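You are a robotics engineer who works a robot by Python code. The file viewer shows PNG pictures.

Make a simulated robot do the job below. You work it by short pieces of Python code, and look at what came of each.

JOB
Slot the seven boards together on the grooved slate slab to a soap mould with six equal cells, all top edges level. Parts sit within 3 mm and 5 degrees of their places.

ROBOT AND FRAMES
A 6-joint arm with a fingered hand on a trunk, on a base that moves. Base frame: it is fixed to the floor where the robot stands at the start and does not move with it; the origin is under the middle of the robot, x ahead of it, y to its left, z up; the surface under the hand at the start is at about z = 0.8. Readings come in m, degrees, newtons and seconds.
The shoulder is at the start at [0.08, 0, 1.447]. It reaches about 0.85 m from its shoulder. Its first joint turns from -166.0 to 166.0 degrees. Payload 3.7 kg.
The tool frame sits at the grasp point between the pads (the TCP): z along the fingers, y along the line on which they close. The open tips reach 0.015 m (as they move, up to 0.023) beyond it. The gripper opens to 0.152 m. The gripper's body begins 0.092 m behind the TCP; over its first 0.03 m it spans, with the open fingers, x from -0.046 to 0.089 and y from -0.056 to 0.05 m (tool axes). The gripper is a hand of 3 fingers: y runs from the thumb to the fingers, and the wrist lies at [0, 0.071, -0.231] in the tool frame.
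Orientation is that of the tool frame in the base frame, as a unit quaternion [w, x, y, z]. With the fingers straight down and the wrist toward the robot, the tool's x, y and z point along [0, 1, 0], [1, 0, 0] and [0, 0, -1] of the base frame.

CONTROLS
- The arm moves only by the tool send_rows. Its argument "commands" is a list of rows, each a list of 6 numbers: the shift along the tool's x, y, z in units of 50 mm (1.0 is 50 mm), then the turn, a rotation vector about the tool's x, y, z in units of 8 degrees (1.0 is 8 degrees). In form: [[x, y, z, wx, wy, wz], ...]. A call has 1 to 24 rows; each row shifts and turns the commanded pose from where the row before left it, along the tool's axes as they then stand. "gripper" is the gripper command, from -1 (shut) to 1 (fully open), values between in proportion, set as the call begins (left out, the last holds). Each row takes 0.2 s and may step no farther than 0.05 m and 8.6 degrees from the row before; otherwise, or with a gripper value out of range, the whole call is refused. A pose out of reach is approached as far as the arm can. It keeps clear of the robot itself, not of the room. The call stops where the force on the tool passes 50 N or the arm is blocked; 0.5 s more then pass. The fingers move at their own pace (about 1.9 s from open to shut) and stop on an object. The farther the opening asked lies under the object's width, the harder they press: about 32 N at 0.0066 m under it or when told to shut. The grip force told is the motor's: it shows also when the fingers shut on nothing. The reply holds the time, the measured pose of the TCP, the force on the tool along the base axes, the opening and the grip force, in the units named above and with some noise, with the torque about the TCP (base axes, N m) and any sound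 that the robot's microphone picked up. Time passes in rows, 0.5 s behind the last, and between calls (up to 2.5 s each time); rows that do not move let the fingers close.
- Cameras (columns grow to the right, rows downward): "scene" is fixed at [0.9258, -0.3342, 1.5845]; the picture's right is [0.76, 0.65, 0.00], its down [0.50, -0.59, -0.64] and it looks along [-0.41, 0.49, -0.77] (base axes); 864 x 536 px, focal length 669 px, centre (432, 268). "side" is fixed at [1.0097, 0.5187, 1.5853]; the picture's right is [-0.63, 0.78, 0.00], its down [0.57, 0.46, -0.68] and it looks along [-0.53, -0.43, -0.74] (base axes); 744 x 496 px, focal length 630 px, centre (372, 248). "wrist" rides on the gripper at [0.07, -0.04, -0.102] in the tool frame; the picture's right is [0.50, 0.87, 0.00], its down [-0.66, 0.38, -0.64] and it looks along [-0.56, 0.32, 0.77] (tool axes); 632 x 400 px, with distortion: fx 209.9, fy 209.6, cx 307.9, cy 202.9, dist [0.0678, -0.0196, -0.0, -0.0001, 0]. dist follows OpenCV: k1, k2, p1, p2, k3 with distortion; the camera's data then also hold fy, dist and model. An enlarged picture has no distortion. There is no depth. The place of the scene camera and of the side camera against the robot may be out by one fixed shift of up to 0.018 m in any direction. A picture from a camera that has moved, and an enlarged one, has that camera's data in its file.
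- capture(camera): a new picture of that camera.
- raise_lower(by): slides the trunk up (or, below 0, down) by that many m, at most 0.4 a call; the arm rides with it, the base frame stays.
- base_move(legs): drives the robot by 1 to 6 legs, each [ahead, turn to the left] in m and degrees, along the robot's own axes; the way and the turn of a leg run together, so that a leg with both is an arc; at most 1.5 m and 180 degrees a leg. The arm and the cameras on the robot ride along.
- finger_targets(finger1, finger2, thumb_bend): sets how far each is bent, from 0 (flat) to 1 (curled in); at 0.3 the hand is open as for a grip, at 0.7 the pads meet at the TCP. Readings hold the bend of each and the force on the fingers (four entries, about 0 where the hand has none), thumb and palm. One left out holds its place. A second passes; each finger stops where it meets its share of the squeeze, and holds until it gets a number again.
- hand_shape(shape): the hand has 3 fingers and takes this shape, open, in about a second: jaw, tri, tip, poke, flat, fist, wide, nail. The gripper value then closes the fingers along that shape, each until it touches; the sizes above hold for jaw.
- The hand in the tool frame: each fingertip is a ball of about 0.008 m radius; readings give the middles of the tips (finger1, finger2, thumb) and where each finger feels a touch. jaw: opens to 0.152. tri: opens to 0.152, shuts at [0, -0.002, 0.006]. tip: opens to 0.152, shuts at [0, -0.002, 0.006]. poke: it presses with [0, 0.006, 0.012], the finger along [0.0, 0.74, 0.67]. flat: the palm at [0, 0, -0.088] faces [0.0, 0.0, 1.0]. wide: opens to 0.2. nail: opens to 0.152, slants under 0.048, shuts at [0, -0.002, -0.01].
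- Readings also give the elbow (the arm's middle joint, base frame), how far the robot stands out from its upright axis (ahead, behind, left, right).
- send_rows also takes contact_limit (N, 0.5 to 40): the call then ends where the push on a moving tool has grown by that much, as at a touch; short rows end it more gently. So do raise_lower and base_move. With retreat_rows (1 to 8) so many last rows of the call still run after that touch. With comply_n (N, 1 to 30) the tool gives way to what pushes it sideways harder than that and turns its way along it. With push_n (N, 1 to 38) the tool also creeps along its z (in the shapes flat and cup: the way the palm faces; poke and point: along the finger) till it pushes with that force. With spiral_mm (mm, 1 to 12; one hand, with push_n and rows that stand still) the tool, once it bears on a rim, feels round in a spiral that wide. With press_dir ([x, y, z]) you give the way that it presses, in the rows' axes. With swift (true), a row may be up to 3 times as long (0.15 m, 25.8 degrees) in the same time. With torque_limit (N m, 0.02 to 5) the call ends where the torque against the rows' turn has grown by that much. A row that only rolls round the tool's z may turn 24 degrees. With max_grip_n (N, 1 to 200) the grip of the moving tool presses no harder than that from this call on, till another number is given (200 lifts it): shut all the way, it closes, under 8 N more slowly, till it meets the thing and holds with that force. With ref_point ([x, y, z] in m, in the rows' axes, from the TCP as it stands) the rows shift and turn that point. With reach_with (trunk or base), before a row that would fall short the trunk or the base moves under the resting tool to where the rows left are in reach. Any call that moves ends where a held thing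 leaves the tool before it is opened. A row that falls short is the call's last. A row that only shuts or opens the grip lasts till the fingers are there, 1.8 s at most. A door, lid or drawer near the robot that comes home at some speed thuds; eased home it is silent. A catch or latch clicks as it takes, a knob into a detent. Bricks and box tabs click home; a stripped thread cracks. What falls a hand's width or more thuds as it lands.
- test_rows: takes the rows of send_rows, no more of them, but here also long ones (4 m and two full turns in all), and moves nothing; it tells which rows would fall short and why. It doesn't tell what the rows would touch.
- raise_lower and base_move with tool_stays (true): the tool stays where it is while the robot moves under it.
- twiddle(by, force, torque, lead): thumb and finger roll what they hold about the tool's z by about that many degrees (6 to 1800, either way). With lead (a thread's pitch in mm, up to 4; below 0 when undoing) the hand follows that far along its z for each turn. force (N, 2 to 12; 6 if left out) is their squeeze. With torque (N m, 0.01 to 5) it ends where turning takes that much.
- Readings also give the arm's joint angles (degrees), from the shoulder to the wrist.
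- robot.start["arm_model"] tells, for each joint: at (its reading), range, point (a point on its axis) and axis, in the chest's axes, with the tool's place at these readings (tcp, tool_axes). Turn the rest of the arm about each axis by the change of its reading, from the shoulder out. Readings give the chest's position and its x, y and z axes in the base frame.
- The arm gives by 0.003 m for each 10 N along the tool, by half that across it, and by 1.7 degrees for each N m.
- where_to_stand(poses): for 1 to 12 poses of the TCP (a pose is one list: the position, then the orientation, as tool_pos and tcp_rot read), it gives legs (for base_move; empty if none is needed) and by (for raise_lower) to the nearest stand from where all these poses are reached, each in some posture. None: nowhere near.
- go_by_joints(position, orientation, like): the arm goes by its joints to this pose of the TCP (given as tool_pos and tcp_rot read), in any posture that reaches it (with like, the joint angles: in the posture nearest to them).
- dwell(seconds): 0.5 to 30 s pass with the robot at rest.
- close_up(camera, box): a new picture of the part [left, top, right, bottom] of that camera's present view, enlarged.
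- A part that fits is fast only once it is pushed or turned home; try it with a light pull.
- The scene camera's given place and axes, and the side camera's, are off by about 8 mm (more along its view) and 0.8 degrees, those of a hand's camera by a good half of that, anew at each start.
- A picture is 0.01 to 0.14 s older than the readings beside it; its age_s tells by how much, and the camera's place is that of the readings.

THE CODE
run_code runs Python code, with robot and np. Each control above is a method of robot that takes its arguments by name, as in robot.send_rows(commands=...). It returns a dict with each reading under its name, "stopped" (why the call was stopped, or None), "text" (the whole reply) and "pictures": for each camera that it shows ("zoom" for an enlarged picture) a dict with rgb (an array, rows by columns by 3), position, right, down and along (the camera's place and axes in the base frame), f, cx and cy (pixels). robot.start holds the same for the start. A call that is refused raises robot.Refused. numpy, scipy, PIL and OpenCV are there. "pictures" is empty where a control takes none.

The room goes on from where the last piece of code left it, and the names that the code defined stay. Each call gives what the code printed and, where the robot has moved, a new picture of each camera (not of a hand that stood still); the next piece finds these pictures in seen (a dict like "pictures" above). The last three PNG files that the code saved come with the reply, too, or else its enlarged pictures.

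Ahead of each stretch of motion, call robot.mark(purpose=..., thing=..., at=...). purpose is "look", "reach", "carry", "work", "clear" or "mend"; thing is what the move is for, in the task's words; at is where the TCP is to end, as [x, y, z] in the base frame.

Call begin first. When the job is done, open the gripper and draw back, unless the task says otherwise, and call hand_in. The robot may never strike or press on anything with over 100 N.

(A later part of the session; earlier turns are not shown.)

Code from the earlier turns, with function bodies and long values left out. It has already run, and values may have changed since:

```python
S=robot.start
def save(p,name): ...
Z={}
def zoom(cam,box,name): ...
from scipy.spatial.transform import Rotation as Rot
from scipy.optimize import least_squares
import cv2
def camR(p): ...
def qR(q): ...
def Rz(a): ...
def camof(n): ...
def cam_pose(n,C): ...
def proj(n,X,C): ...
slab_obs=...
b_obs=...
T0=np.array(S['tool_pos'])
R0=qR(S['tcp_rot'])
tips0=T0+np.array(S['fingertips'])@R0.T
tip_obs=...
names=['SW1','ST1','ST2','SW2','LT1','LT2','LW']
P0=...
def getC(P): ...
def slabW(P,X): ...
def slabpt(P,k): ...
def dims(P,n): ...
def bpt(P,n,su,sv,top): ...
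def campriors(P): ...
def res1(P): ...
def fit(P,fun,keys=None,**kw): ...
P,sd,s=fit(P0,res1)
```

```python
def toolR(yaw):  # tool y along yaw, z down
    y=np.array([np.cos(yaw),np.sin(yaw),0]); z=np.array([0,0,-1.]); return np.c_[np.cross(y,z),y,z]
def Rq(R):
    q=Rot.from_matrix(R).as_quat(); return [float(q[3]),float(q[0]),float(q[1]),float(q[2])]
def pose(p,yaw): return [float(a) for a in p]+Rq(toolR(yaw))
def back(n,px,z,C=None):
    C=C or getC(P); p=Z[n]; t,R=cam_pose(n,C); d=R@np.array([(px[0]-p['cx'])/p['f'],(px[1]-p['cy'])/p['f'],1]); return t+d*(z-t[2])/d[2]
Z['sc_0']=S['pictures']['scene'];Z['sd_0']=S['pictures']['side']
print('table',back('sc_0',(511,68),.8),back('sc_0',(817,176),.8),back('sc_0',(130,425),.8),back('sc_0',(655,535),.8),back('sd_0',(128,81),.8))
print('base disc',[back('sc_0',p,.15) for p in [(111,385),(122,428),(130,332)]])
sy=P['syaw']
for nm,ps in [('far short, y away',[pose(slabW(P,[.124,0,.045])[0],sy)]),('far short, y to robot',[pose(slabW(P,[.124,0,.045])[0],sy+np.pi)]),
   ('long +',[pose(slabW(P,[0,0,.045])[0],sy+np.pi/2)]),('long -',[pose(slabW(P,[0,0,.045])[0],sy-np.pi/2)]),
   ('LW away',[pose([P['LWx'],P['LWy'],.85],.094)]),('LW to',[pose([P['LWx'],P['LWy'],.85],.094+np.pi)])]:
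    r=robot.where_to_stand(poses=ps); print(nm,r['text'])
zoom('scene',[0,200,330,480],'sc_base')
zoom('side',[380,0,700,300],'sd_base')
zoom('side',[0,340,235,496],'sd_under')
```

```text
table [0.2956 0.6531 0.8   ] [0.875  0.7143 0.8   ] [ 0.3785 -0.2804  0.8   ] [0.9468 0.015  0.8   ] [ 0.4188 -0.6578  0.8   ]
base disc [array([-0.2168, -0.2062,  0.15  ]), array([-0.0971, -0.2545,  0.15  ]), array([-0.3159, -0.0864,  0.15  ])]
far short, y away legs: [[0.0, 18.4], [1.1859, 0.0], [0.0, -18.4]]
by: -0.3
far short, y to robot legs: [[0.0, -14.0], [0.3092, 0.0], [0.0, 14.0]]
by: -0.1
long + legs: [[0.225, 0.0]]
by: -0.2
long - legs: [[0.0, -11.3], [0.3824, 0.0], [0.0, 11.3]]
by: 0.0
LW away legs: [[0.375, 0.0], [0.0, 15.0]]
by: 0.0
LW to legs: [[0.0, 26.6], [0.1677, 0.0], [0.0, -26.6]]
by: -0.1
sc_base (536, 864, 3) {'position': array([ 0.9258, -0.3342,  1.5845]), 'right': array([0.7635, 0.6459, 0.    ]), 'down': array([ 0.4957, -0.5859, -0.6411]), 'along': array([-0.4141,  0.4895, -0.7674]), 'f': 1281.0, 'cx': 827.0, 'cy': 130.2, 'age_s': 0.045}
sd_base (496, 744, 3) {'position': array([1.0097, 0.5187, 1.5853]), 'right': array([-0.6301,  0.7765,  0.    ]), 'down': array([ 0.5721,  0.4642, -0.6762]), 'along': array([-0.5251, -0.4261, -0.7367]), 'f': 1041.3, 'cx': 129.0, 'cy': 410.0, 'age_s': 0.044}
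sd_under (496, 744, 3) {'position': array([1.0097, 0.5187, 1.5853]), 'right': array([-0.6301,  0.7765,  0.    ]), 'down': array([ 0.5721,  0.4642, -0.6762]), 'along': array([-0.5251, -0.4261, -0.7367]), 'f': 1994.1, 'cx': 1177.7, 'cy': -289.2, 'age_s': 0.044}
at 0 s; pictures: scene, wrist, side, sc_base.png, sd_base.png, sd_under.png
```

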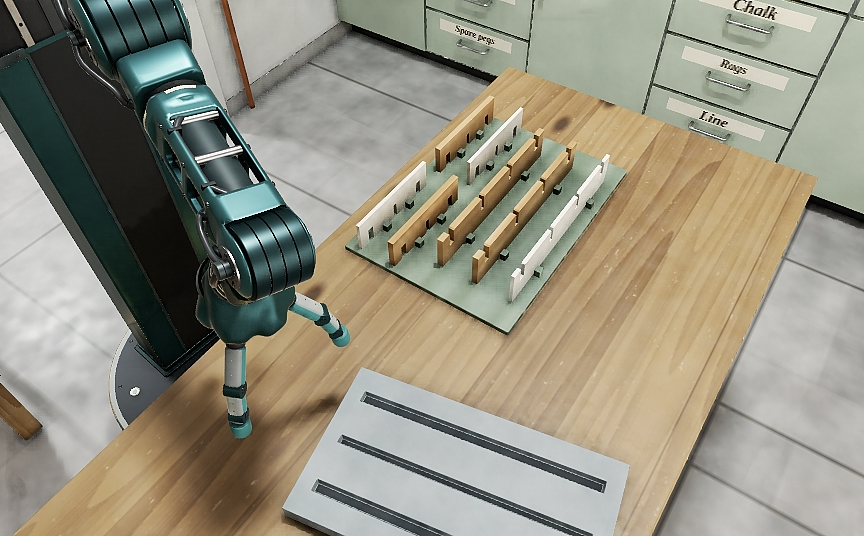

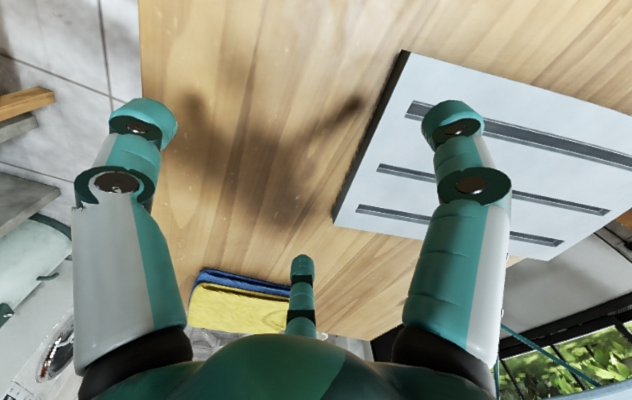

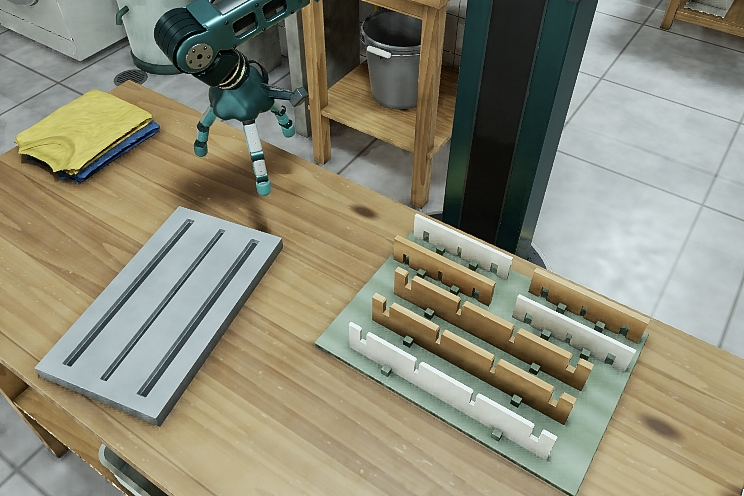

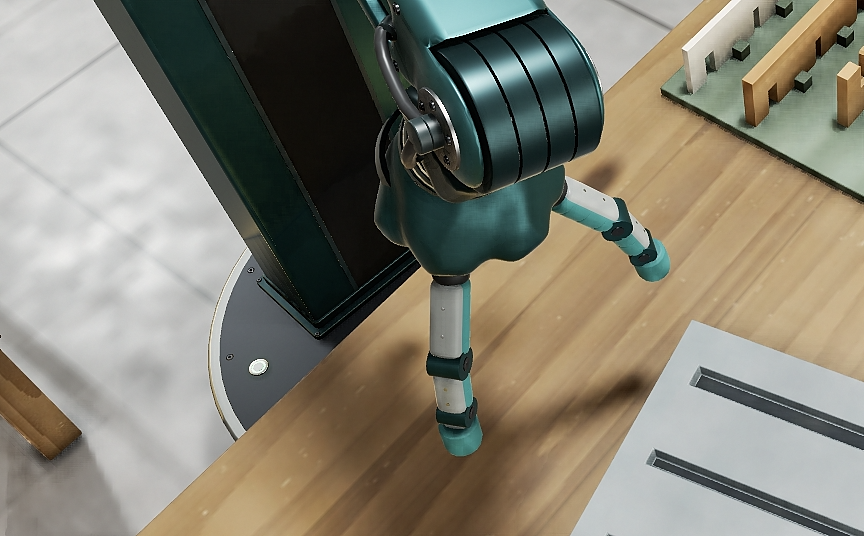

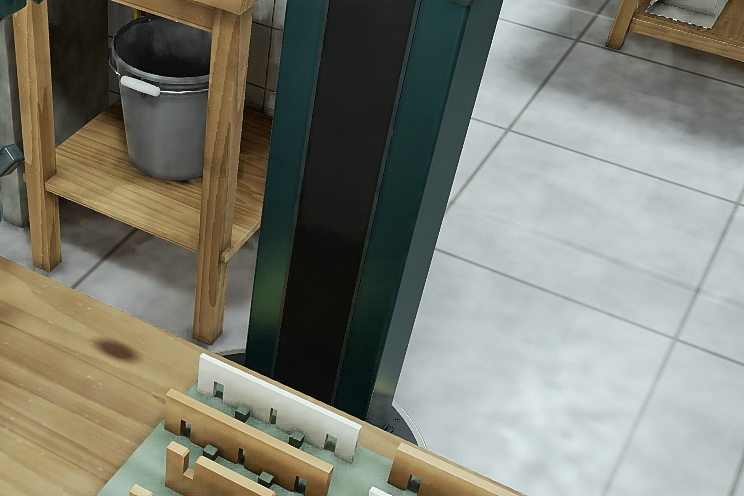

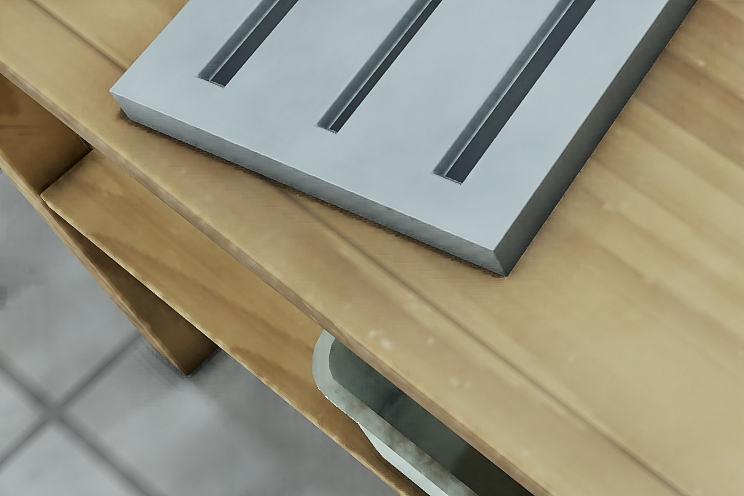

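```python
print('leg foot',back('sd_under',(188,374),0))
for z in (.15,.2,.25,.3,.35): print(z,'shelf corner',back('sd_under',(42,197),z),back('sd_under',(410,495),z))
for z in (.05,.1,.15,.2,.25,.3,.35):
    pts=np.array([back('sc_base',p,z) for p in [(247,248),(222,290),(209,345),(213,395),(236,438)]]+[back('sd_base',p,z) for p in [(396,402),(412,420),(426,447),(222,351),(244,349)]])
    A=np.c_[2*pts[:,:2],np.ones(len(pts))]; c=np.linalg.lstsq(A,(pts[:,:2]**2).sum(1),rcond=None)[0]
    r=np.sqrt(c[2]+c[0]**2+c[1]**2)
    print(z,'circle',c[:2],r,np.std(np.linalg.norm(pts[:,:2]-c[:2],axis=1)),'col foot',back('sc_base',(318,328),z),back('sc_base',(265,278),z))
AM=S['arm_model']; JI=[0,1,3,4,5,6]
AT=np.array(AM['at']);PT=np.array(AM['point']);AX=np.array(AM['axis']);RNG=np.array(AM['range'])
def fk(q,full=False):
    R=np.eye(3);t=np.zeros(3);pts=[]
    for j in JI:
        pts.append(R@PT[j]+t)
        Rj=Rot.from_rotvec(AX[j]/np.linalg.norm(AX[j])*np.radians(q[j]-AT[j])).as_matrix()
        t=t+R@(PT[j]-Rj@PT[j]); R=R@Rj
    p=R@np.array(AM['tcp'])+t; Rt=R@np.array(AM['tool_axes']).T
    return (p,Rt,pts) if full else (p,Rt)
def ik(p,R,stand,q0):
    # stand: x,y,heading,chest z
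    B=Rz(stand[2]); pc=B.T@(np.array(p)-np.array([stand[0],stand[1],stand[3]])); Rc=B.T@R
    def f(x):
        q=np.zeros(7);q[JI]=x; a,b=fk(q); return np.r_[a-pc,0.2*Rot.from_matrix(b@Rc.T).as_rotvec()]
    lo=RNG[JI,0];hi=RNG[JI,1]
    s=least_squares(f,np.clip(np.array(q0,float)[JI],lo+.01,hi-.01),bounds=(lo,hi),x_scale=50,xtol=1e-7,ftol=1e-9,gtol=1e-12)
    q=np.zeros(7);q[JI]=s.x; return q,np.linalg.norm(s.fun)
q0=np.array(S['joint angles'])
for yaw in range(0,361,30):
    for cz in (1.447,1.25,1.1):
        q,e=ik([.55,0,.87],toolR(np.radians(yaw)),(0,0,0,cz),[0,40,0,70,0,-60,(yaw+180)%360-180])
        print(yaw,cz,np.round(q),round(e,4),end=' | ')
    print()
```

```text
leg foot [ 0.976  -0.5543  0.    ]
0.15 shelf corner [ 0.971  -0.6703  0.15  ] [ 0.9296 -0.2508  0.15  ]
0.2 shelf corner [ 0.9724 -0.6285  0.2   ] [ 0.9325 -0.2237  0.2   ]
0.25 shelf corner [ 0.9738 -0.5866  0.25  ] [ 0.9354 -0.1967  0.25  ]
0.3 shelf corner [ 0.9752 -0.5448  0.3   ] [ 0.9382 -0.1696  0.3   ]
0.35 shelf corner [ 0.9766 -0.5029  0.35  ] [ 0.9411 -0.1426  0.35  ]
0.05 circle [-0.2713 -0.0816] 0.18922354030188732 0.04529854004054935 col foot [-0.2211 -0.0813  0.05  ] [-0.3484 -0.0798  0.05  ]
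0.1 circle [-0.1986 -0.0553] 0.20537430113138552 0.032239671134058165 col foot [-0.1831 -0.0895  0.1   ] [-0.3063 -0.088   0.1   ]
0.15 circle [-0.1268 -0.0325] 0.22507977903148546 0.02027903936735958 col foot [-0.1451 -0.0977  0.15  ] [-0.2641 -0.0963  0.15  ]
0.2 circle [-0.0587 -0.0143] 0.24420630504437674 0.009672608293809948 col foot [-0.1072 -0.106   0.2   ] [-0.2219 -0.1046  0.2   ]
0.25 circle [ 0.0031 -0.0017] 0.25931149172701057 0.0007090594859058155 col foot [-0.0692 -0.1142  0.25  ] [-0.1797 -0.1129  0.25  ]
0.3 circle [0.0573 0.0057] 0.26859910593751907 0.009131931002015915 col foot [-0.0313 -0.1224  0.3   ] [-0.1376 -0.1211  0.3   ]
0.35 circle [0.1038 0.0089] 0.27202481611901996 0.018156002451836795 col foot [ 0.0067 -0.1306  0.35  ] [-0.0954 -0.1294  0.35  ]
0 1.447 [  0.  51.   0.  14.   0. -99.  -0.] 0.0231 | 0 1.25 [   0.   72.    0.    2.    0. -115.   -0.] 0.0425 | 0 1.1 [   0.   21.    0.  111.   -0. -115.   -0.] 0.2355 | 
30 1.447 [ -4.  51.   0.  14. -17. -97. -23.] 0.0186 | 30 1.25 [  -3.   73.    0.    2.  -18. -115.  -30.] 0.0364 | 30 1.1 [ -10.   38.    0.   95.  -65. -115.  -82.] 0.1979 | 
60 1.447 [ -7.  50.   0.  14. -31. -89. -45.] 0.0059 | 60 1.25 [  -7.   73.    0.    2.  -32. -110.  -55.] 0.0469 | 60 1.1 [ -12.   43.    0.   92.  -69. -115. -108.] 0.1316 | 
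90 1.447 [ -3.  51.   0.   2. 139.  55. 113.] 0.0565 | 90 1.25 [  2.   1.   0. 108. 147.  55.  83.] 0.1904 | 90 1.1 [ -18.   46.    0.  122.  -79. -115.  172.] 0.2137 | 
120 1.447 [ -8.  52.   0.   2. 132.  55.  96.] 0.033 | 120 1.25 [  -5.   31.    0.  111.  -31. -108.  172.] 0.2102 | 120 1.1 [ -15.   44.    0.  118.  -57. -115.  172.] 0.1521 | 
150 1.447 [ 11.  16.   0.  69.  19. -42. 172.] 0.1003 | 150 1.25 [  2.  25.   0. 107.  -4. -92. 172.] 0.122 | 150 1.1 [ -10.   43.    0.  115.  -33. -115.  172.] 0.0898 | 
180 1.447 [  -2.   18.    0.   73.   -7.  -50. -172.] 0.0154 | 180 1.25 [  -2.   25.    0.  105.   -5.  -90. -172.] 0.028 | 180 1.1 [   2.   43.    0.  113.    4. -115. -172.] 0.0296 | 
210 1.447 [ -11.   16.    0.   69.  -19.  -42. -172.] 0.1003 | 210 1.25 [  -2.   25.    0.  107.    4.  -92. -172.] 0.122 | 210 1.1 [  10.   43.    0.  115.   33. -115. -172.] 0.0898 | 
240 1.447 [   8.   52.    0.    2. -132.   55.  -96.] 0.033 | 240 1.25 [   5.   31.    0.  111.   31. -108. -172.] 0.2102 | 240 1.1 [  15.   44.    0.  118.   57. -115. -172.] 0.1521 | 
270 1.447 [   3.   51.    0.    2. -139.   55. -113.] 0.0566 | 270 1.25 [  -2.    1.    0.  108. -147.   55.  -83.] 0.1904 | 270 1.1 [  18.   46.    0.  122.   79. -115. -172.] 0.2137 | 
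300 1.447 [  7.  50.   0.  14.  31. -89.  45.] 0.0058 | 300 1.25 [   7.   73.    0.    2.   32. -110.   55.] 0.047 | 300 1.1 [  12.   43.    0.   92.   69. -115.  108.] 0.1316 | 
330 1.447 [  4.  51.   0.  14.  17. -97.  23.] 0.0186 | 330 1.25 [   3.   73.    0.    2.   18. -115.   30.] 0.0364 | 330 1.1 [  10.   38.    0.   95.   65. -115.   82.] 0.198 | 
360 1.447 [  0.  51.   0.  14.   0. -99.  -0.] 0.0231 | 360 1.25 [   0.   72.    0.    2.    0. -115.   -0.] 0.0425 | 360 1.1 [   0.   21.    0.  111.   -0. -115.   -0.] 0.2355 |
at 0 s; pictures: none, as the robot has not moved
```

```python
# closed-form-ish reach map
import time
t0=time.time()
def Rod(a,th):
    K=np.array([[0,-a[2],a[1]],[a[2],0,-a[0]],[-a[1],a[0],0]]); return np.eye(3)+np.sin(th)*K+(1-np.cos(th))*K@K
AXn=np.array([a/np.linalg.norm(a) if np.linalg.norm(a)>0 else a for a in AX]); TCPm=np.array(AM['tcp']); TAm=np.array(AM['tool_axes']).T
def fkJ(q):
    R=np.eye(3);t=np.zeros(3);ps=[];ax=[]
    for j in JI:
        ps.append(R@PT[j]+t);ax.append(R@AXn[j])
        Rj=Rod(AXn[j],np.radians(q[j]-AT[j])); t=t+R@(PT[j]-Rj@PT[j]); R=R@Rj
    p=R@TCPm+t; ps=np.array(ps);ax=np.array(ax)
    return p,R@TAm,np.vstack([np.cross(ax,p-ps).T,0.2*ax.T]),ps
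# wrist centre
WC=PT[5]; wt=TAm.T@(WC-TCPm); print('wrist in tool',wt)
L1=np.linalg.norm(PT[3]-PT[1]);L2=np.linalg.norm(PT[5]-PT[3]);print(L1,L2)
for q in ([0,0,0,0,0,0,0],[0,90,0,0,0,0,0],[0,90,0,90,0,0,0]):
    p,R,J,ps=fkJ(np.array(q,float));print(q,p,'\n',ps)
```

```text
wrist in tool [-0.      0.0707 -0.2306]
0.34318257531523944 0.2639893179657086
[0, 0, 0, 0, 0, 0, 0] [ 0.1739 -0.     -0.825 ] 
 [[ 0.0799  0.0001  0.0983]
 [ 0.0799  0.0001  0.0001]
 [ 0.115   0.0001 -0.3413]
 [ 0.0799  0.     -0.425 ]
 [ 0.0799 -0.     -0.6029]
 [ 0.0798 -0.     -0.6729]]
[0, 90, 0, 0, 0, 0, 0] [0.905  0.0001 0.0941] 
 [[0.0799 0.0001 0.0983]
 [0.0799 0.0001 0.0001]
 [0.4213 0.0001 0.0352]
 [0.505  0.0001 0.0001]
 [0.6829 0.0001 0.0001]
 [0.7529 0.0001 0.    ]]
[0, 90, 0, 90, 0, 0, 0] [0.3624 0.     0.5189] 
 [[0.0799 0.0001 0.0983]
 [0.0799 0.0001 0.0001]
 [0.4213 0.0001 0.0352]
 [0.4564 0.0001 0.1189]
 [0.4564 0.     0.2968]
 [0.4564 0.     0.3668]]
at 0 s; pictures: none, as the robot has not moved
```

```python
# analytic IK (spherical wrist)
a1=np.arctan2(0.0351,0.3414); a2=np.arctan2(-0.0351,0.2616)
R_0=fkJ(np.zeros(7))[1]; AX0=None
def aik(p,R,stand):
    B=Rz(stand[2]); pc=B.T@(np.array(p)-np.array([stand[0],stand[1],stand[3]])); Rc=B.T@R
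    w=pc+Rc@wt-np.array([.08,0,0]); az=np.arctan2(w[1],w[0]); r=np.hypot(w[0],w[1]); d=np.hypot(r,w[2])
    c=(d*d-L1**2-L2**2)/(2*L1*L2)
    if abs(c)>1: return None
    e=np.arccos(c); th=np.arctan2(r,-w[2]); u=th-np.arctan2(L2*np.sin(e),L1+L2*np.cos(e))
    q2=u-a1; q4=e+a1-a2
    R3=Rz(az)@Rod(np.array([0,-1.,0]),q2+q4)
    M=R3.T@Rc@R_0.T   # = Rot(-z,q5)Rot(-y,q6)Rot(-z,q7)
    A,Bb,Cc=Rot.from_matrix(M).as_euler('ZYZ')  # Bb>=0 -> q6<=0
    return np.degrees([-az,q2,0,q4,-A,-Bb,-Cc])
qq=aik(T0,R0,(-0.0007,-0.0012,0,1.447));print(qq,fkJ(qq)[0]+[0,0,1.447])
def margin(q):
    if q is None: return -99
    m=min(min(q[j]-RNG[j,0],RNG[j,1]-q[j]) for j in JI)
    return min(m,q[3]-25,-q[5]-10)
print(AXn[4],fkJ(np.zeros(7))[2][3:]*5)
# radial ranges
for psi in range(0,181,15):
    out=[]
    for cz in (1.47,1.4,1.33,1.26,1.19,1.12):
        ok=[r for r in np.arange(.15,.8,.01) if all(margin(aik([.08+r,0,z],toolR(np.radians(psi)),(0,0,0,cz)))>2 for z in (.865,.95))]
        out.append('%.2f-%.2f'%(min(ok),max(ok)) if ok else '    -    ')
    print(psi,*out)
```

```text
[  15.399    48.5791    0.       28.3956  -10.8948 -115.5377  -16.6506] [ 0.5165 -0.1396  0.9238]
[ 0.9372 -0.2611 -0.2312] [[ 0.      0.0001  0.0001 -0.0002  0.0001 -0.0001]
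 [-0.0001 -1.     -1.     -0.0001 -1.     -0.0001]
 [-1.      0.      0.     -1.      0.0001 -1.    ]]
0     -         -         -         -         -         -    
15     -         -         -         -         -         -    
30     -         -         -         -         -         -    
45     -         -         -         -         -         -    
60     -         -         -         -         -         -    
75 0.41-0.44     -         -         -         -         -    
90 0.30-0.46 0.44-0.51 0.51-0.55 0.56-0.57 0.59-0.59     -    
105 0.15-0.48 0.34-0.53 0.46-0.56 0.52-0.59 0.56-0.60 0.59-0.61
120 0.15-0.50 0.16-0.55 0.39-0.58 0.48-0.61 0.53-0.62 0.57-0.63
135 0.15-0.52 0.18-0.56 0.31-0.60 0.44-0.62 0.51-0.64 0.55-0.64
150 0.15-0.53 0.20-0.58 0.28-0.61 0.42-0.64 0.49-0.65 0.54-0.66
165 0.15-0.54 0.21-0.58 0.28-0.62 0.44-0.64 0.52-0.66 0.56-0.66
180     -         -         -         -         -         -
at 0 s; pictures: none, as the robot has not moved
```

```python
def marg(q):
    if q is None: return -99
    return min(min(min(q[j]-RNG[j,0],RNG[j,1]-q[j]) for j in JI),q[3]-28)
ra=0.094
def jobposes():
    L=[];Sx=[]
    for n in('LW','LT2','LT1'):
        for z in(.855,.93): L.append((n,[P[n+'x'],P[n+'y'],z],ra+np.pi))
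    for v in(-.062,0,.062):
        for z in(.865,.93): L.append(('pl',slabW(P,[0,v,z-P['sz']])[0],sy+np.pi/2))
    for n in('ST1','SW2','SW1','ST2'):
        for z in(.855,.88): Sx.append((n,[P[n+'x'],P[n+'y'],z],ra))
    for u in(-.124,-.04,.04,.124):
        for z in(.87,.95): Sx.append(('ps',slabW(P,[u,0,z-P['sz']])[0],sy+np.pi))
    return L,Sx
L,Sx=jobposes()
for bx in (.2,.24,.28,.32,.36):
    for by in (-.1,-.05,0,.05,.1):
        out=[]
        for cz in(1.475,1.447,1.42):
            mL=min((marg(aik(p,toolR(y),(bx,by,0,cz))),n) for n,p,y in L); mS=min((marg(aik(p,toolR(y),(bx,by,0,cz))),n) for n,p,y in Sx)
            out.append('%5.0f %-3s %5.0f %-3s'%(mL+mS))
        print(bx,by,' | '.join(out))
```

```text
0.2 -0.1   -99 LW    -99 ST2 |   -99 LW    -99 ST2 |     5 LW    -99 ST2
0.2 -0.05    -2 pl    -99 ST2 |    16 pl    -99 ST2 |    17 pl    -99 SW2
0.2 0   -99 pl    -99 SW2 |    12 pl    -99 ps  |    20 pl    -99 ps 
0.2 0.05   -99 pl    -99 ps  |     4 pl    -99 ps  |    17 pl    -99 ps 
0.2 0.1   -99 pl    -99 ps  |   -99 pl    -99 ps  |     7 pl    -99 ps 
0.24 -0.1   -99 LW    -99 ST2 |     7 LW    -99 ST2 |    10 pl    -99 ST2
0.24 -0.05    19 LW    -99 ST2 |    17 pl    -99 SW2 |    13 pl    -13 ST1
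0.24 0    22 pl    -99 ps  |    21 pl    -12 ST1 |    17 pl    -17 ST1
0.24 0.05    16 pl    -99 ps  |    25 pl    -16 ST1 |    21 pl    -21 ST1
0.24 0.1     4 pl    -99 ps  |    19 pl    -99 ps  |    22 LT1   -25 ST1
0.28 -0.1     3 LW    -99 ST2 |    10 pl    -99 ST2 |     6 pl    -99 ST2
0.28 -0.05    19 pl    -99 ST2 |    14 pl     -9 SW2 |    10 pl    -10 ST1
0.28 0    23 pl     -4 ST1 |    19 pl     -9 ST1 |    14 pl    -14 ST1
0.28 0.05    28 LT1    -8 ST1 |    23 LT1   -13 ST1 |    18 LT1   -18 ST1
0.28 0.1    25 pl    -11 ST1 |    25 LT1   -17 ST1 |    20 LT1   -22 ST1
0.32 -0.1    11 pl    -99 ST2 |     7 pl    -99 ST2 |     3 pl    -99 ST2
0.32 -0.05    16 pl    -99 SW2 |    11 pl     -2 ST1 |     7 pl     -6 ST1
0.32 0    21 pl      0 ST1 |    17 pl     -5 ST1 |    12 pl    -10 ST1
0.32 0.05    23 LT1    -3 ST1 |    18 LT1    -8 ST1 |    13 LT1   -13 ST1
0.32 0.1    24 LT1    -7 ST1 |    20 LT1   -12 ST1 |    15 LT1   -17 ST1
0.36 -0.1     8 pl    -99 ST2 |     4 pl    -99 ST2 |    -0 pl    -99 ST2
0.36 -0.05    14 pl    -99 SW2 |     9 pl      3 ST1 |     5 pl     -2 ST1
0.36 0    18 LT1     6 ST1 |    13 LT1     1 ST1 |     9 LT1    -4 ST1
0.36 0.05    17 LT1     3 ST1 |    12 LT1    -2 ST1 |     8 LT1    -6 ST1
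0.36 0.1    18 LT1     0 ST1 |    13 LT1    -5 ST1 |     8 LT1   -10 ST1
at 0 s; pictures: none, as the robot has not moved
```

```python
last=S
def upd(r,show=True):
    global last; last=r
    if show: print('t',r['time'],'stop',r['stopped'],'pos',r['tool_pos'],'yaw/tilt',np.round(yawtilt(qR(r['tcp_rot'])),2),'F',r['wrist_force'],'T',r['ft_torque'],'open',r['opening'],'gf',r['gripper_force'],'q',r['joint angles'],'chest',r['chest position'])
    return r
def yawtilt(R):
    yaw=np.arctan2(R[1,1],R[0,1]); d=Rot.from_matrix(toolR(yaw).T@R).as_rotvec(); return np.degrees([yaw,d[0],d[1]])
def cur(): return np.array(last['tool_pos'],float),qR(last['tcp_rot'])
def stand():
    c=last['chest position']; ax=np.array(last['chest axes']); return (c[0],c[1],np.arctan2(ax[0][1],ax[0][0]),c[2])
def torows(poses,start=None):
    p,R=start or cur(); rows=[]
    for p2,R2 in poses:
        rows.append([float(v) for v in np.r_[R.T@(np.array(p2)-p)/.05,np.degrees(Rot.from_matrix(R.T@R2).as_rotvec())/8]]); p,R=np.array(p2),R2
    return rows
def resample(dense,vmax=.045,wmax=8.2,ramp0=2,ramp1=3):
    ps=np.array([d[0] for d in dense]); Rs=Rot.from_matrix(np.array([d[1] for d in dense]))
    ds=np.linalg.norm(np.diff(ps,axis=0),axis=1)/vmax; dw=np.degrees((Rs[:-1].inv()*Rs[1:]).magnitude())/wmax
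    c=np.r_[0,np.cumsum(np.maximum(ds,dw)+1e-9)]
    for N in range(2,200):
        k=np.arange(N); v=np.minimum(1,np.minimum((k+1)/(ramp0+1),(N-k)/(ramp1+1)))
        if v.sum()>=c[-1]: break
    s=np.minimum(np.cumsum(v)/v.sum()*c[-1],c[-1])
    from scipy.spatial.transform import Slerp
    Ri=Slerp(c,Rs)(s).as_matrix(); pi=np.c_[[np.interp(s,c,ps[:,i]) for i in range(3)]].T
    return list(zip(pi,Ri))
def jdense(qa,qb,st,n=60):
    out=[]
    for s in np.linspace(0,1,n):
        p,R,_,_=fkJ(qa+(qb-qa)*s); U,_,Vt=np.linalg.svd(R); out.append((Rz(st[2])@p+np.array([st[0],st[1],st[3]]),Rz(st[2])@U@Vt))
    return out
def check(poses,st=None,every=1):
    st=st or stand()
    for i,(p,R) in enumerate(poses):
        if i%every==0 or i==len(poses)-1:
            q=aik(p,R,st); print(i,np.round(p,3),np.round(yawtilt(R)),None if q is None else np.round(q),round(marg(q)))
st=stand(); qa=np.array(last['joint angles']); qb=aik([.21,.27,.93],toolR(np.radians(165)),st); print(qb)
D=jdense(qa,qb,st); D[0]=cur(); D[-1]=(np.array([.21,.27,.93]),toolR(np.radians(165)))
poses=resample(D); check(poses)
rows=torows(poses); print(robot.test_rows(commands=rows)['text'] if len(rows)<=24 else len(rows))
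```

```text
[ -77.8387    0.4729    0.      109.1221  -42.0787 -106.6807 -100.8124]
0 [ 0.518 -0.131  0.92 ] [ 3. -0.  0.] [  14.   48.    0.   30.  -11. -115.  -18.] 0
1 [ 0.525 -0.108  0.916] [ 8. -1.  1.] [  11.   46.    0.   32.  -12. -115.  -21.] 0
2 [ 0.531 -0.073  0.911] [16. -3.  1.] [   7.   44.    0.   36.  -14. -115.  -25.] 0
3 [ 0.534 -0.038  0.907] [24. -4.  1.] [   2.   42.    0.   40.  -15. -114.  -29.] 1
4 [ 0.533 -0.004  0.903] [32. -5.  1.] [  -2.   39.    0.   44.  -17. -114.  -33.] 1
5 [0.528 0.031 0.899] [40. -6.  1.] [  -7.   37.    0.   47.  -18. -113.  -37.] 2
6 [0.521 0.064 0.896] [48. -7.  1.] [ -11.   35.    0.   51.  -20. -113.  -41.] 2
7 [0.509 0.095 0.894] [56. -8.  1.] [ -16.   33.    0.   55.  -21. -112.  -45.] 3
8 [0.495 0.125 0.893] [64. -8.  1.] [ -20.   30.    0.   59.  -23. -112.  -49.] 3
9 [0.479 0.153 0.892] [72. -8.  0.] [ -25.   28.    0.   63.  -24. -112.  -53.] 3
10 [0.459 0.178 0.892] [80. -9.  0.] [ -29.   26.    0.   67.  -26. -111.  -57.] 4
11 [0.438 0.201 0.892] [89. -9. -0.] [ -34.   23.    0.   71.  -27. -111.  -61.] 4
12 [0.415 0.221 0.893] [97. -8. -1.] [ -38.   21.    0.   75.  -29. -110.  -65.] 5
13 [0.391 0.238 0.894] [105.  -8.  -1.] [ -43.   19.    0.   79.  -30. -110.  -69.] 5
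14 [0.366 0.252 0.897] [113.  -7.  -1.] [ -47.   16.    0.   83.  -32. -110.  -73.] 5
15 [0.341 0.263 0.9  ] [121.  -7.  -1.] [ -52.   14.    0.   87.  -33. -109.  -77.] 6
16 [0.315 0.27  0.903] [129.  -6.  -1.] [ -56.   11.    0.   91.  -35. -109.  -82.] 6
17 [0.29  0.275 0.908] [137.  -5.  -1.] [ -61.    9.    0.   95.  -37. -108.  -86.] 7
18 [0.266 0.277 0.913] [145.  -3.  -1.] [ -66.    7.    0.   99.  -38. -108.  -90.] 7
19 [0.242 0.276 0.919] [153.  -2.  -1.] [ -71.    4.    0.  103.  -40. -107.  -94.] 8
20 [0.226 0.274 0.924] [159.  -1.  -0.] [ -74.    2.    0.  106.  -41. -107.  -98.] 8
21 [0.215 0.271 0.928] [163.  -0.  -0.] [ -77.    1.    0.  108.  -42. -107. -100.] 8
22 [0.21 0.27 0.93] [165.   0.   0.] [ -78.    0.    0.  109.  -42. -107. -101.] 8
every row is in reach
fingertips at the last pose, as now bent (base frame): [[0.151, 0.21, 0.923], [0.188, 0.351, 0.923], [0.291, 0.248, 0.923]]
at 0 s; pictures: scene, wrist, side
```

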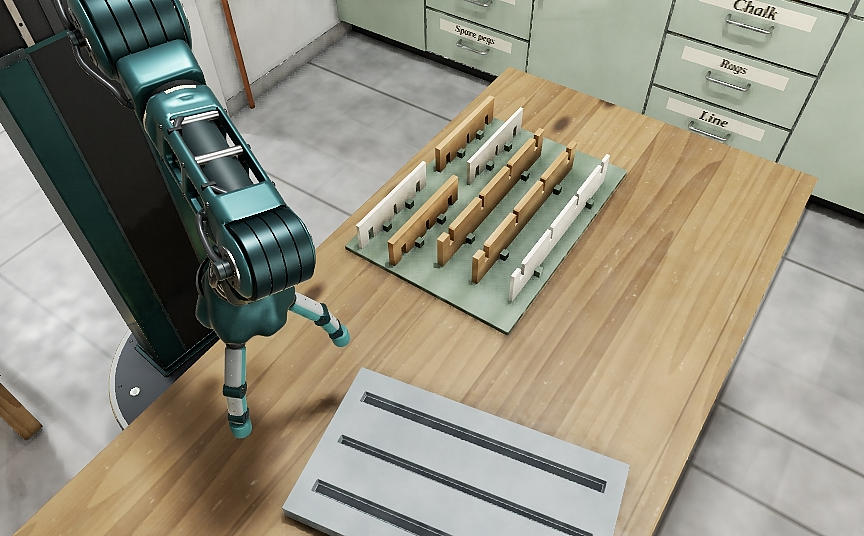

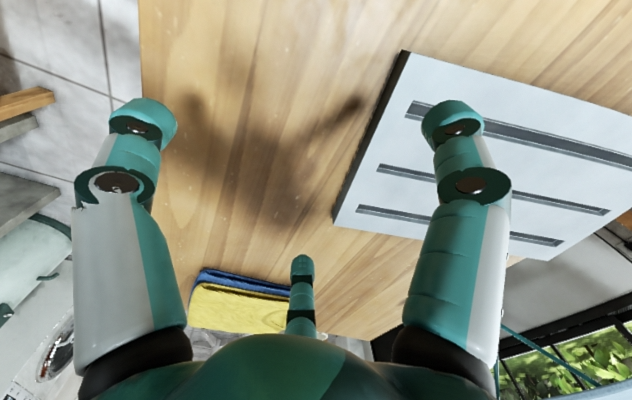

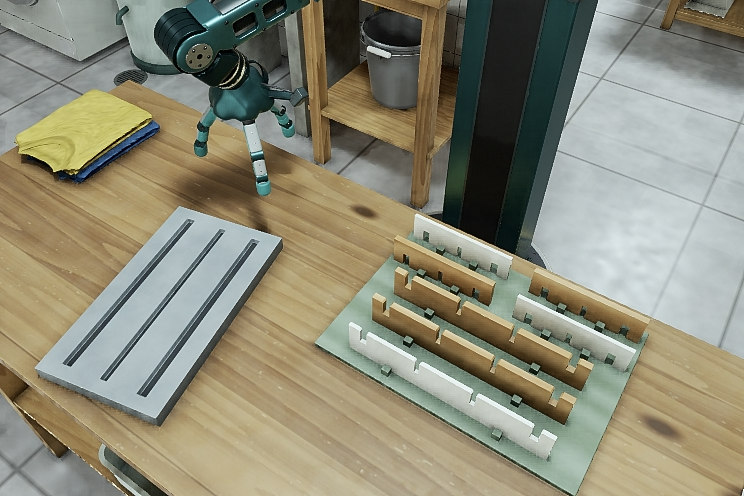

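```python
from scipy.interpolate import PchipInterpolator, BSpline
def w2pose(w): return np.array(w[:3],float), toolR(np.radians(w[3]))@Rot.from_rotvec(np.radians([w[4],w[5],0])).as_matrix()
def curw(near=None):
    p,R=cur(); w=np.r_[p,yawtilt(R)]
    if near is not None: w[3]+=360*np.round((near-w[3])/360)
    return w
def bdense(W,n=200,k=3):
    W=np.array([list(w)+[0]*(6-len(w)) for w in W],float); k=min(k,len(W)-1)
    t=np.r_[[0]*k,np.linspace(0,1,len(W)-k+1),[1]*k]
    return [w2pose(w) for w in BSpline(t,W,k)(np.linspace(0,1,n))]
W=[curw(),[.51,-.08,.925,22,-8,0],[.46,.08,.93,70,-20,0],[.33,.23,.93,130,-8,0],[.21,.27,.93,165,0,0]]
D=bdense(W); poses=resample(D); check(poses)
rows=torows(poses); print(robot.test_rows(commands=rows)['text'] if len(rows)<=24 else len(rows))
```

```text
0 [ 0.515 -0.134  0.924] [ 3. -1.  0.] [  14.   45.    0.   36.  -12. -119.  -19.] -4
1 [ 0.513 -0.119  0.924] [ 8. -3.  0.] [  13.   40.    0.   47.  -14. -122.  -24.] -7
2 [ 0.509 -0.096  0.925] [16. -5.  0.] [  10.   34.    0.   58.  -17. -123.  -31.] -8
3 [ 0.503 -0.072  0.925] [23. -7.  0.] [   7.   30.    0.   67.  -19. -124.  -37.] -9
4 [ 0.496 -0.048  0.926] [31. -9.  0.] [   4.   26.    0.   74.  -21. -124.  -43.] -9
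5 [ 0.487 -0.023  0.927] [ 39. -11.   0.] [   1.   23.    0.   79.  -22. -123.  -49.] -8
6 [0.478 0.002 0.927] [ 48. -12.   0.] [  -2.   20.    0.   84.  -23. -122.  -54.] -7
7 [0.467 0.026 0.928] [ 56. -13.   0.] [  -6.   18.    0.   88.  -24. -121.  -59.] -6
8 [0.455 0.051 0.928] [ 64. -14.   0.] [ -10.   16.    0.   91.  -25. -120.  -64.] -5
9 [0.442 0.075 0.929] [ 72. -14.   0.] [ -14.   14.    0.   94.  -25. -119.  -69.] -4
10 [0.428 0.098 0.929] [ 80. -14.  -0.] [ -18.   13.    0.   96.  -26. -118.  -73.] -3
11 [0.413 0.12  0.929] [ 88. -13.  -0.] [ -22.   11.    0.   97.  -27. -117.  -77.] -2
12 [0.396 0.142 0.93 ] [ 97. -13.  -0.] [ -27.   10.    0.   99.  -29. -116.  -81.] -1
13 [0.379 0.162 0.93 ] [105. -12.  -0.] [ -32.    9.    0.  100.  -30. -115.  -84.] 0
14 [0.361 0.181 0.93 ] [113. -11.  -0.] [ -37.    8.    0.  102.  -31. -114.  -87.] 1
15 [0.341 0.198 0.93 ] [121.  -9.  -0.] [ -43.    7.    0.  103.  -33. -113.  -90.] 2
16 [0.32  0.214 0.93 ] [129.  -8.  -0.] [ -49.    6.    0.  104.  -35. -112.  -93.] 3
17 [0.298 0.229 0.93 ] [137.  -6.  -0.] [ -55.    5.    0.  105.  -36. -111.  -95.] 4
18 [0.274 0.243 0.93 ] [145.  -4.  -0.] [ -61.    3.    0.  107.  -38. -110.  -97.] 5
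19 [0.25  0.255 0.93 ] [153.  -3.  -0.] [ -68.    2.    0.  108.  -40. -108.  -99.] 7
20 [0.23  0.263 0.93 ] [159.  -1.  -0.] [ -73.    1.    0.  108.  -41. -108. -100.] 7
21 [0.217 0.268 0.93 ] [163.  -0.  -0.] [ -76.    1.    0.  109.  -42. -107. -101.] 8
22 [0.21 0.27 0.93] [165.   0.  -0.] [ -78.    0.    0.  109.  -42. -107. -101.] 8
would fall short: row 1, 2, 3, 4, 5, 6, 7 (row 1: joint 5 at its end (1 is at the shoulder); short by 0.006 m and 2.0 degrees; another posture of the arm reaches the last pose; with reach_with the robot looks for a place from which the rows are in reach)
fingertips at the last pose, as now bent (base frame): [[0.15, 0.21, 0.923], [0.188, 0.351, 0.923], [0.291, 0.248, 0.923]]
at 0 s; pictures: scene, wrist, side
```

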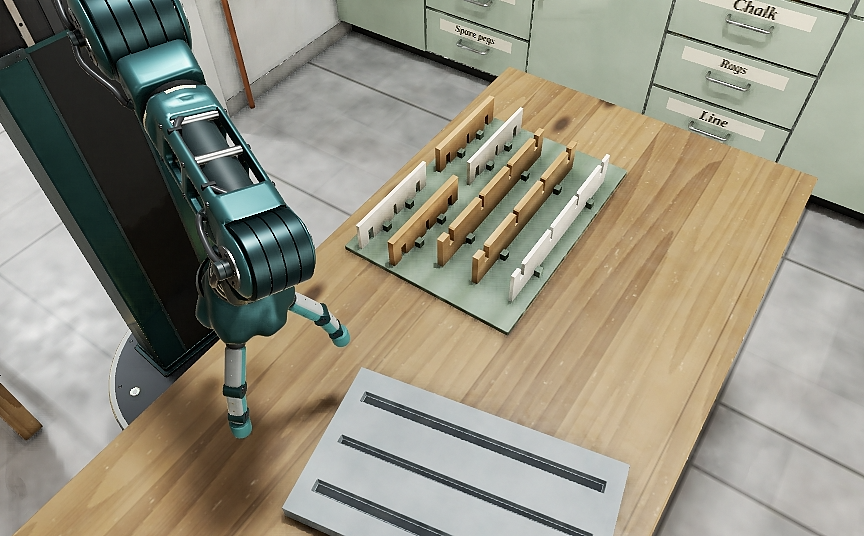

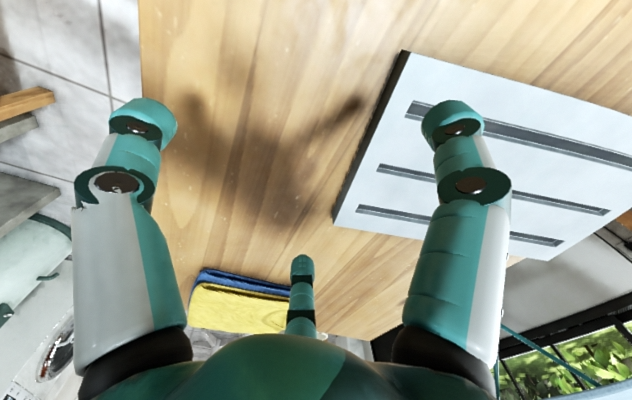

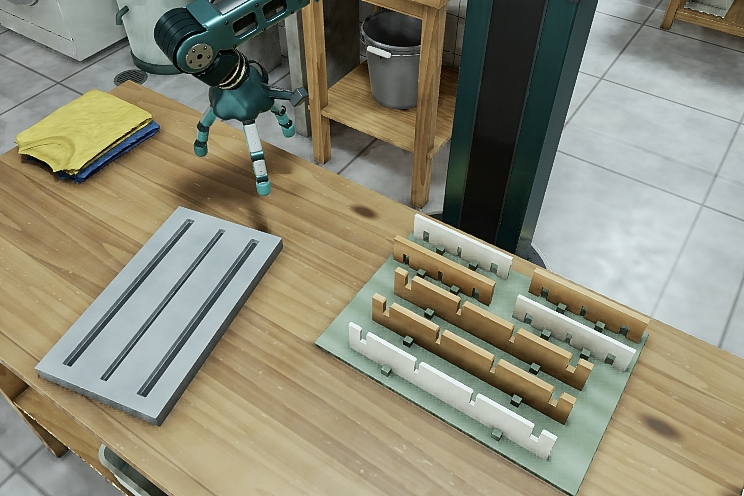

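```python
def jdense(qa,qb,st,n=80,bump=np.zeros(7)):
    out=[]
    for s in np.linspace(0,1,n):
        p,R,_,_=fkJ(qa+(qb-qa)*s+np.array(bump)*np.sin(np.pi*s)); U,_,Vt=np.linalg.svd(R); out.append((Rz(st[2])@p+np.array([st[0],st[1],st[3]]),Rz(st[2])@U@Vt))
    return out
def pin(D,A,B):
    n=len(D); da=A[0]-D[0][0]; db=B[0]-D[-1][0]; ra_=Rot.from_matrix(A[1]@D[0][1].T).as_rotvec(); rb=Rot.from_matrix(B[1]@D[-1][1].T).as_rotvec()
    return [(p+da*(1-s)+db*s,Rot.from_rotvec(ra_*(1-s)+rb*s).as_matrix()@R) for (p,R),s in zip(D,np.linspace(0,1,n))]
B=(np.array([.21,.27,.93]),toolR(np.radians(165)))
D=pin(jdense(qa,qb,st,bump=[0,-2,0,9,0,1,0]),cur(),B)
poses=resample(D); check(poses,every=2)
rows=torows(poses); t=robot.test_rows(commands=rows)['text']; print(t)
def gv(op): return float(np.clip(op/0.076-1,-1,1))
if t.startswith('every') and min(p[2] for p,R in poses)>.91:
    robot.mark(purpose='look',thing='room for the base under the table, on the way to the boards',at=[.21,.27,.93])
    r=upd(robot.send_rows(commands=rows,gripper=gv(.055))); print(r['fingertips'],r['bend'],r['stands out'],r['elbow'])
```

```text
0 [ 0.521 -0.13   0.922] [ 3. -1.  0.] [  14.   48.    0.   30.  -11. -115.  -18.] 0
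2 [ 0.542 -0.075  0.917] [16. -5.  0.] [   7.   44.    0.   38.  -14. -114.  -24.] 1
4 [ 0.552 -0.005  0.914] [32. -9. -1.] [  -2.   39.    0.   48.  -17. -113.  -32.] 2
6 [0.545 0.065 0.914] [ 48. -12.  -2.] [ -11.   34.    0.   58.  -20. -112.  -40.] 3
8 [0.521 0.13  0.915] [ 64. -13.  -4.] [ -20.   29.    0.   67.  -23. -111.  -48.] 4
10 [0.484 0.188 0.917] [ 81. -13.  -6.] [ -29.   24.    0.   75.  -26. -110.  -56.] 5
12 [0.435 0.233 0.919] [ 98. -12.  -7.] [ -38.   19.    0.   83.  -29. -109.  -65.] 6
14 [0.38  0.264 0.921] [114. -10.  -7.] [ -47.   15.    0.   90.  -32. -109.  -73.] 6
16 [0.323 0.28  0.923] [130.  -7.  -6.] [ -56.   10.    0.   96.  -35. -108.  -82.] 7
18 [0.269 0.282 0.925] [146.  -4.  -4.] [ -66.    6.    0.  102.  -38. -107.  -90.] 8
20 [0.226 0.275 0.928] [159.  -1.  -1.] [ -74.    2.    0.  107.  -41. -107.  -98.] 8
22 [0.21 0.27 0.93] [165.   0.  -0.] [ -78.    0.    0.  109.  -42. -107. -101.] 8
every row is in reach
fingertips at the last pose, as now bent (base frame): [[0.15, 0.21, 0.923], [0.188, 0.351, 0.923], [0.291, 0.248, 0.923]]
t 5.1 stop None pos [0.2096, 0.2687, 0.9281] yaw/tilt [165.05  -0.16   0.02] F [0.2, 0.1, 0.2] T [-0.02, 0.0, -0.01] open 0.0547 gf 0.1 q [-78.1, 0.1, 0.0, 109.3, -42.1, -106.8, -100.5] chest [-0.0009, -0.0008, 1.447]
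[[0.0311, 0.0176, 0.006], [-0.0314, 0.0182, 0.0066], [0.0001, -0.0364, 0.0064]] [0.56, 0.56, 0.56] [0.285, 0.268, 0.344, 0.304] [0.0868, 0.0351, 1.1052]
at 5 s; pictures: scene, wrist, side
```

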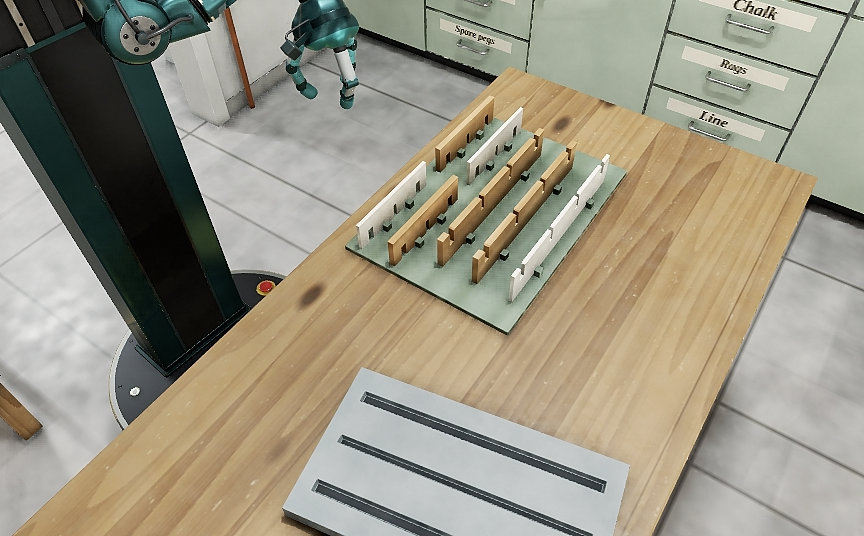

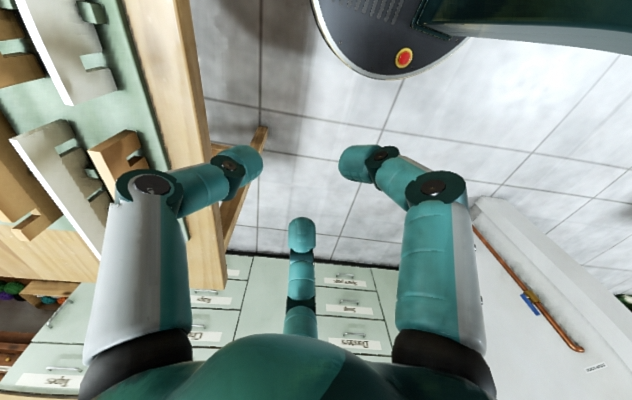

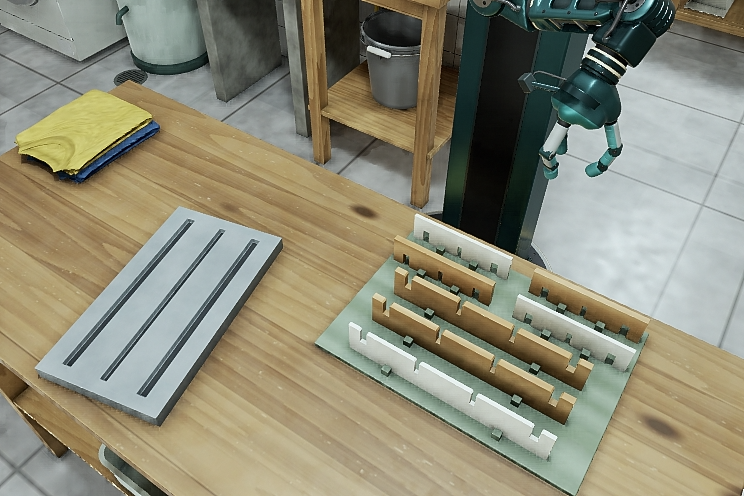

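```python
LOG={}
def zm(cam,box,name,show=True):
    r=robot.close_up(camera=cam,box=box); p=r['pictures']['zoom']; Z[name]=p; LOG[name]=last
    if show: save(p,name+'.png')
    return p
zm('wrist',[130,0,400,171],'wr_u')
zm('wrist',[0,0,220,140],'wr_r1')
zm('wrist',[0,110,240,262],'wr_r2')
w=seen['wrist']
def wray(w,px):
    K=np.array([[w['f'],0,w['cx']],[0,w['fy'],w['cy']],[0,0,1]]); u=cv2.undistortPoints(np.array([[px]],float),K,np.array(w['dist']))[0,0]
    return camR(w)@np.array([u[0],u[1],1])
for px in [(190,5),(200,80),(210,140),(262,128)]:
    d=wray(w,px); print(px,[np.round(w['position']+d*(z-w['position'][2])/d[2],3) for z in(0,.27,.76)])
```

```text
(190, 5) [array([0.636, 0.264, 0.   ]), array([0.53 , 0.245, 0.27 ]), array([0.337, 0.211, 0.76 ])]
(200, 80) [array([0.621, 0.492, 0.   ]), array([0.519, 0.413, 0.27 ]), array([0.333, 0.271, 0.76 ])]
(210, 140) [array([0.593, 0.754, 0.   ]), array([0.498, 0.607, 0.27 ]), array([0.326, 0.34 , 0.76 ])]
(262, 128) [array([0.349, 0.623, 0.   ]), array([0.318, 0.51 , 0.27 ]), array([0.262, 0.306, 0.76 ])]
at 5 s; pictures: wr_u.png, wr_r1.png, wr_r2.png
```

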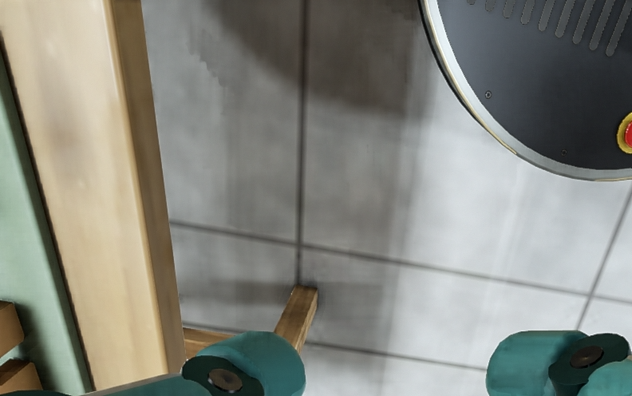

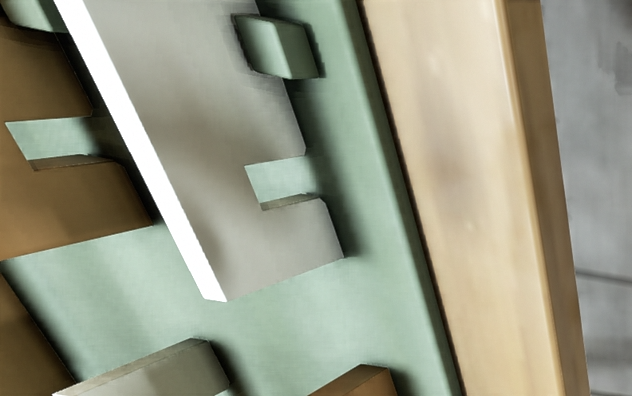

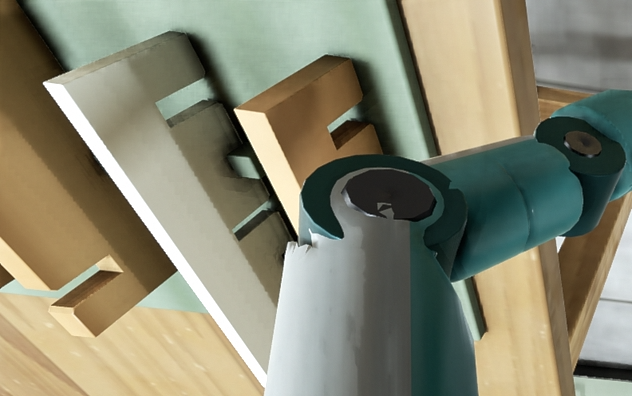

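```python
def m0(q,e=20):
    if q is None: return -99
    return min(min(min(q[j]-RNG[j,0],RNG[j,1]-q[j]) for j in JI),q[3]-e)
for bx in (.25,.28,.31):
  for by in (-.1,-.05,0):
    for cz in (1.475,):
        s=''
        for n in('ST1','SW1','SW2','ST2'):
            ok=[z for z in np.arange(.84,.95,.005) if m0(aik([P[n+'x'],P[n+'y'],z],toolR(ra),(bx,by,0,cz)))>1]
            s+=' %s %s'%(n,'%.3f-%.3f'%(min(ok),max(ok)) if ok else '     -     ')
        s+=' | '+' '.join('%d'%min(m0(aik(slabW(P,[u,0,z-P['sz']])[0],toolR(sy+np.pi),(bx,by,0,cz))) for z in(.87,.94)) for u in(-.124,-.04,.04,.124))
        s+=' | LW %d'%m0(aik([P['LWx'],P['LWy'],.855],toolR(ra+np.pi),(bx,by,0,cz)))
        print(bx,by,cz,s)
for tl in(-15,-10,0,10,15):
    print(tl,[np.round(aik(*w2pose([P['ST1x'],P['ST1y'],z,5.4,0,tl]),(.28,0,0,1.475))) for z in(.85,.88)])
```

```text
0.25 -0.1 1.475  ST1 0.840-0.885 SW1 0.840-0.900 SW2      -      ST2 0.940-0.945 | 20 13 10 7 | LW -99
0.25 -0.05 1.475  ST1 0.840-0.860 SW1 0.840-0.880 SW2 0.900-0.945 ST2 0.870-0.945 | 30 22 18 7 | LW 29
0.25 0 1.475  ST1 0.840-0.840 SW1 0.840-0.865 SW2 0.840-0.945 ST2 0.840-0.945 | 36 30 25 -1 | LW 45
0.28 -0.1 1.475  ST1 0.840-0.890 SW1 0.840-0.915 SW2      -      ST2 0.930-0.945 | 22 13 9 8 | LW 10
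0.28 -0.05 1.475  ST1 0.840-0.870 SW1 0.840-0.900 SW2 0.885-0.945 ST2 0.860-0.945 | 29 23 18 15 | LW 35
0.28 0 1.475  ST1 0.840-0.850 SW1 0.840-0.885 SW2 0.840-0.945 ST2 0.840-0.945 | 33 31 25 23 | LW 49
0.31 -0.1 1.475  ST1 0.840-0.905 SW1 0.840-0.935 SW2      -      ST2 0.925-0.945 | 23 14 9 7 | LW 19
0.31 -0.05 1.475  ST1 0.840-0.885 SW1 0.840-0.920 SW2 0.875-0.945 ST2 0.855-0.945 | 25 24 18 14 | LW 40
0.31 0 1.475  ST1 0.840-0.865 SW1 0.840-0.910 SW2 0.840-0.945 ST2 0.840-0.945 | 29 33 26 22 | LW 49
-15 [array([ -59.,    3.,    0.,   80.,   27., -117.,   64.]), array([ -59.,    2.,    0.,   88.,   29., -123.,   68.])]
-10 [array([ -57.,    1.,    0.,   85.,   28., -116.,   61.]), array([ -57.,   -0.,    0.,   92.,   30., -122.,   64.])]
0 [array([ -51.,   -5.,    0.,   91.,   30., -113.,   52.]), array([ -51.,   -5.,    0.,   98.,   32., -119.,   55.])]
10 [array([ -45.,   -9.,    0.,   95.,   33., -111.,   41.]), array([ -45.,  -10.,    0.,  102.,   35., -116.,   45.])]
15 [array([ -41.,  -11.,    0.,   95.,   35., -109.,   34.]), array([ -41.,  -12.,    0.,  103.,   36., -115.,   39.])]
at 5 s; pictures: none, as the robot has not moved
```

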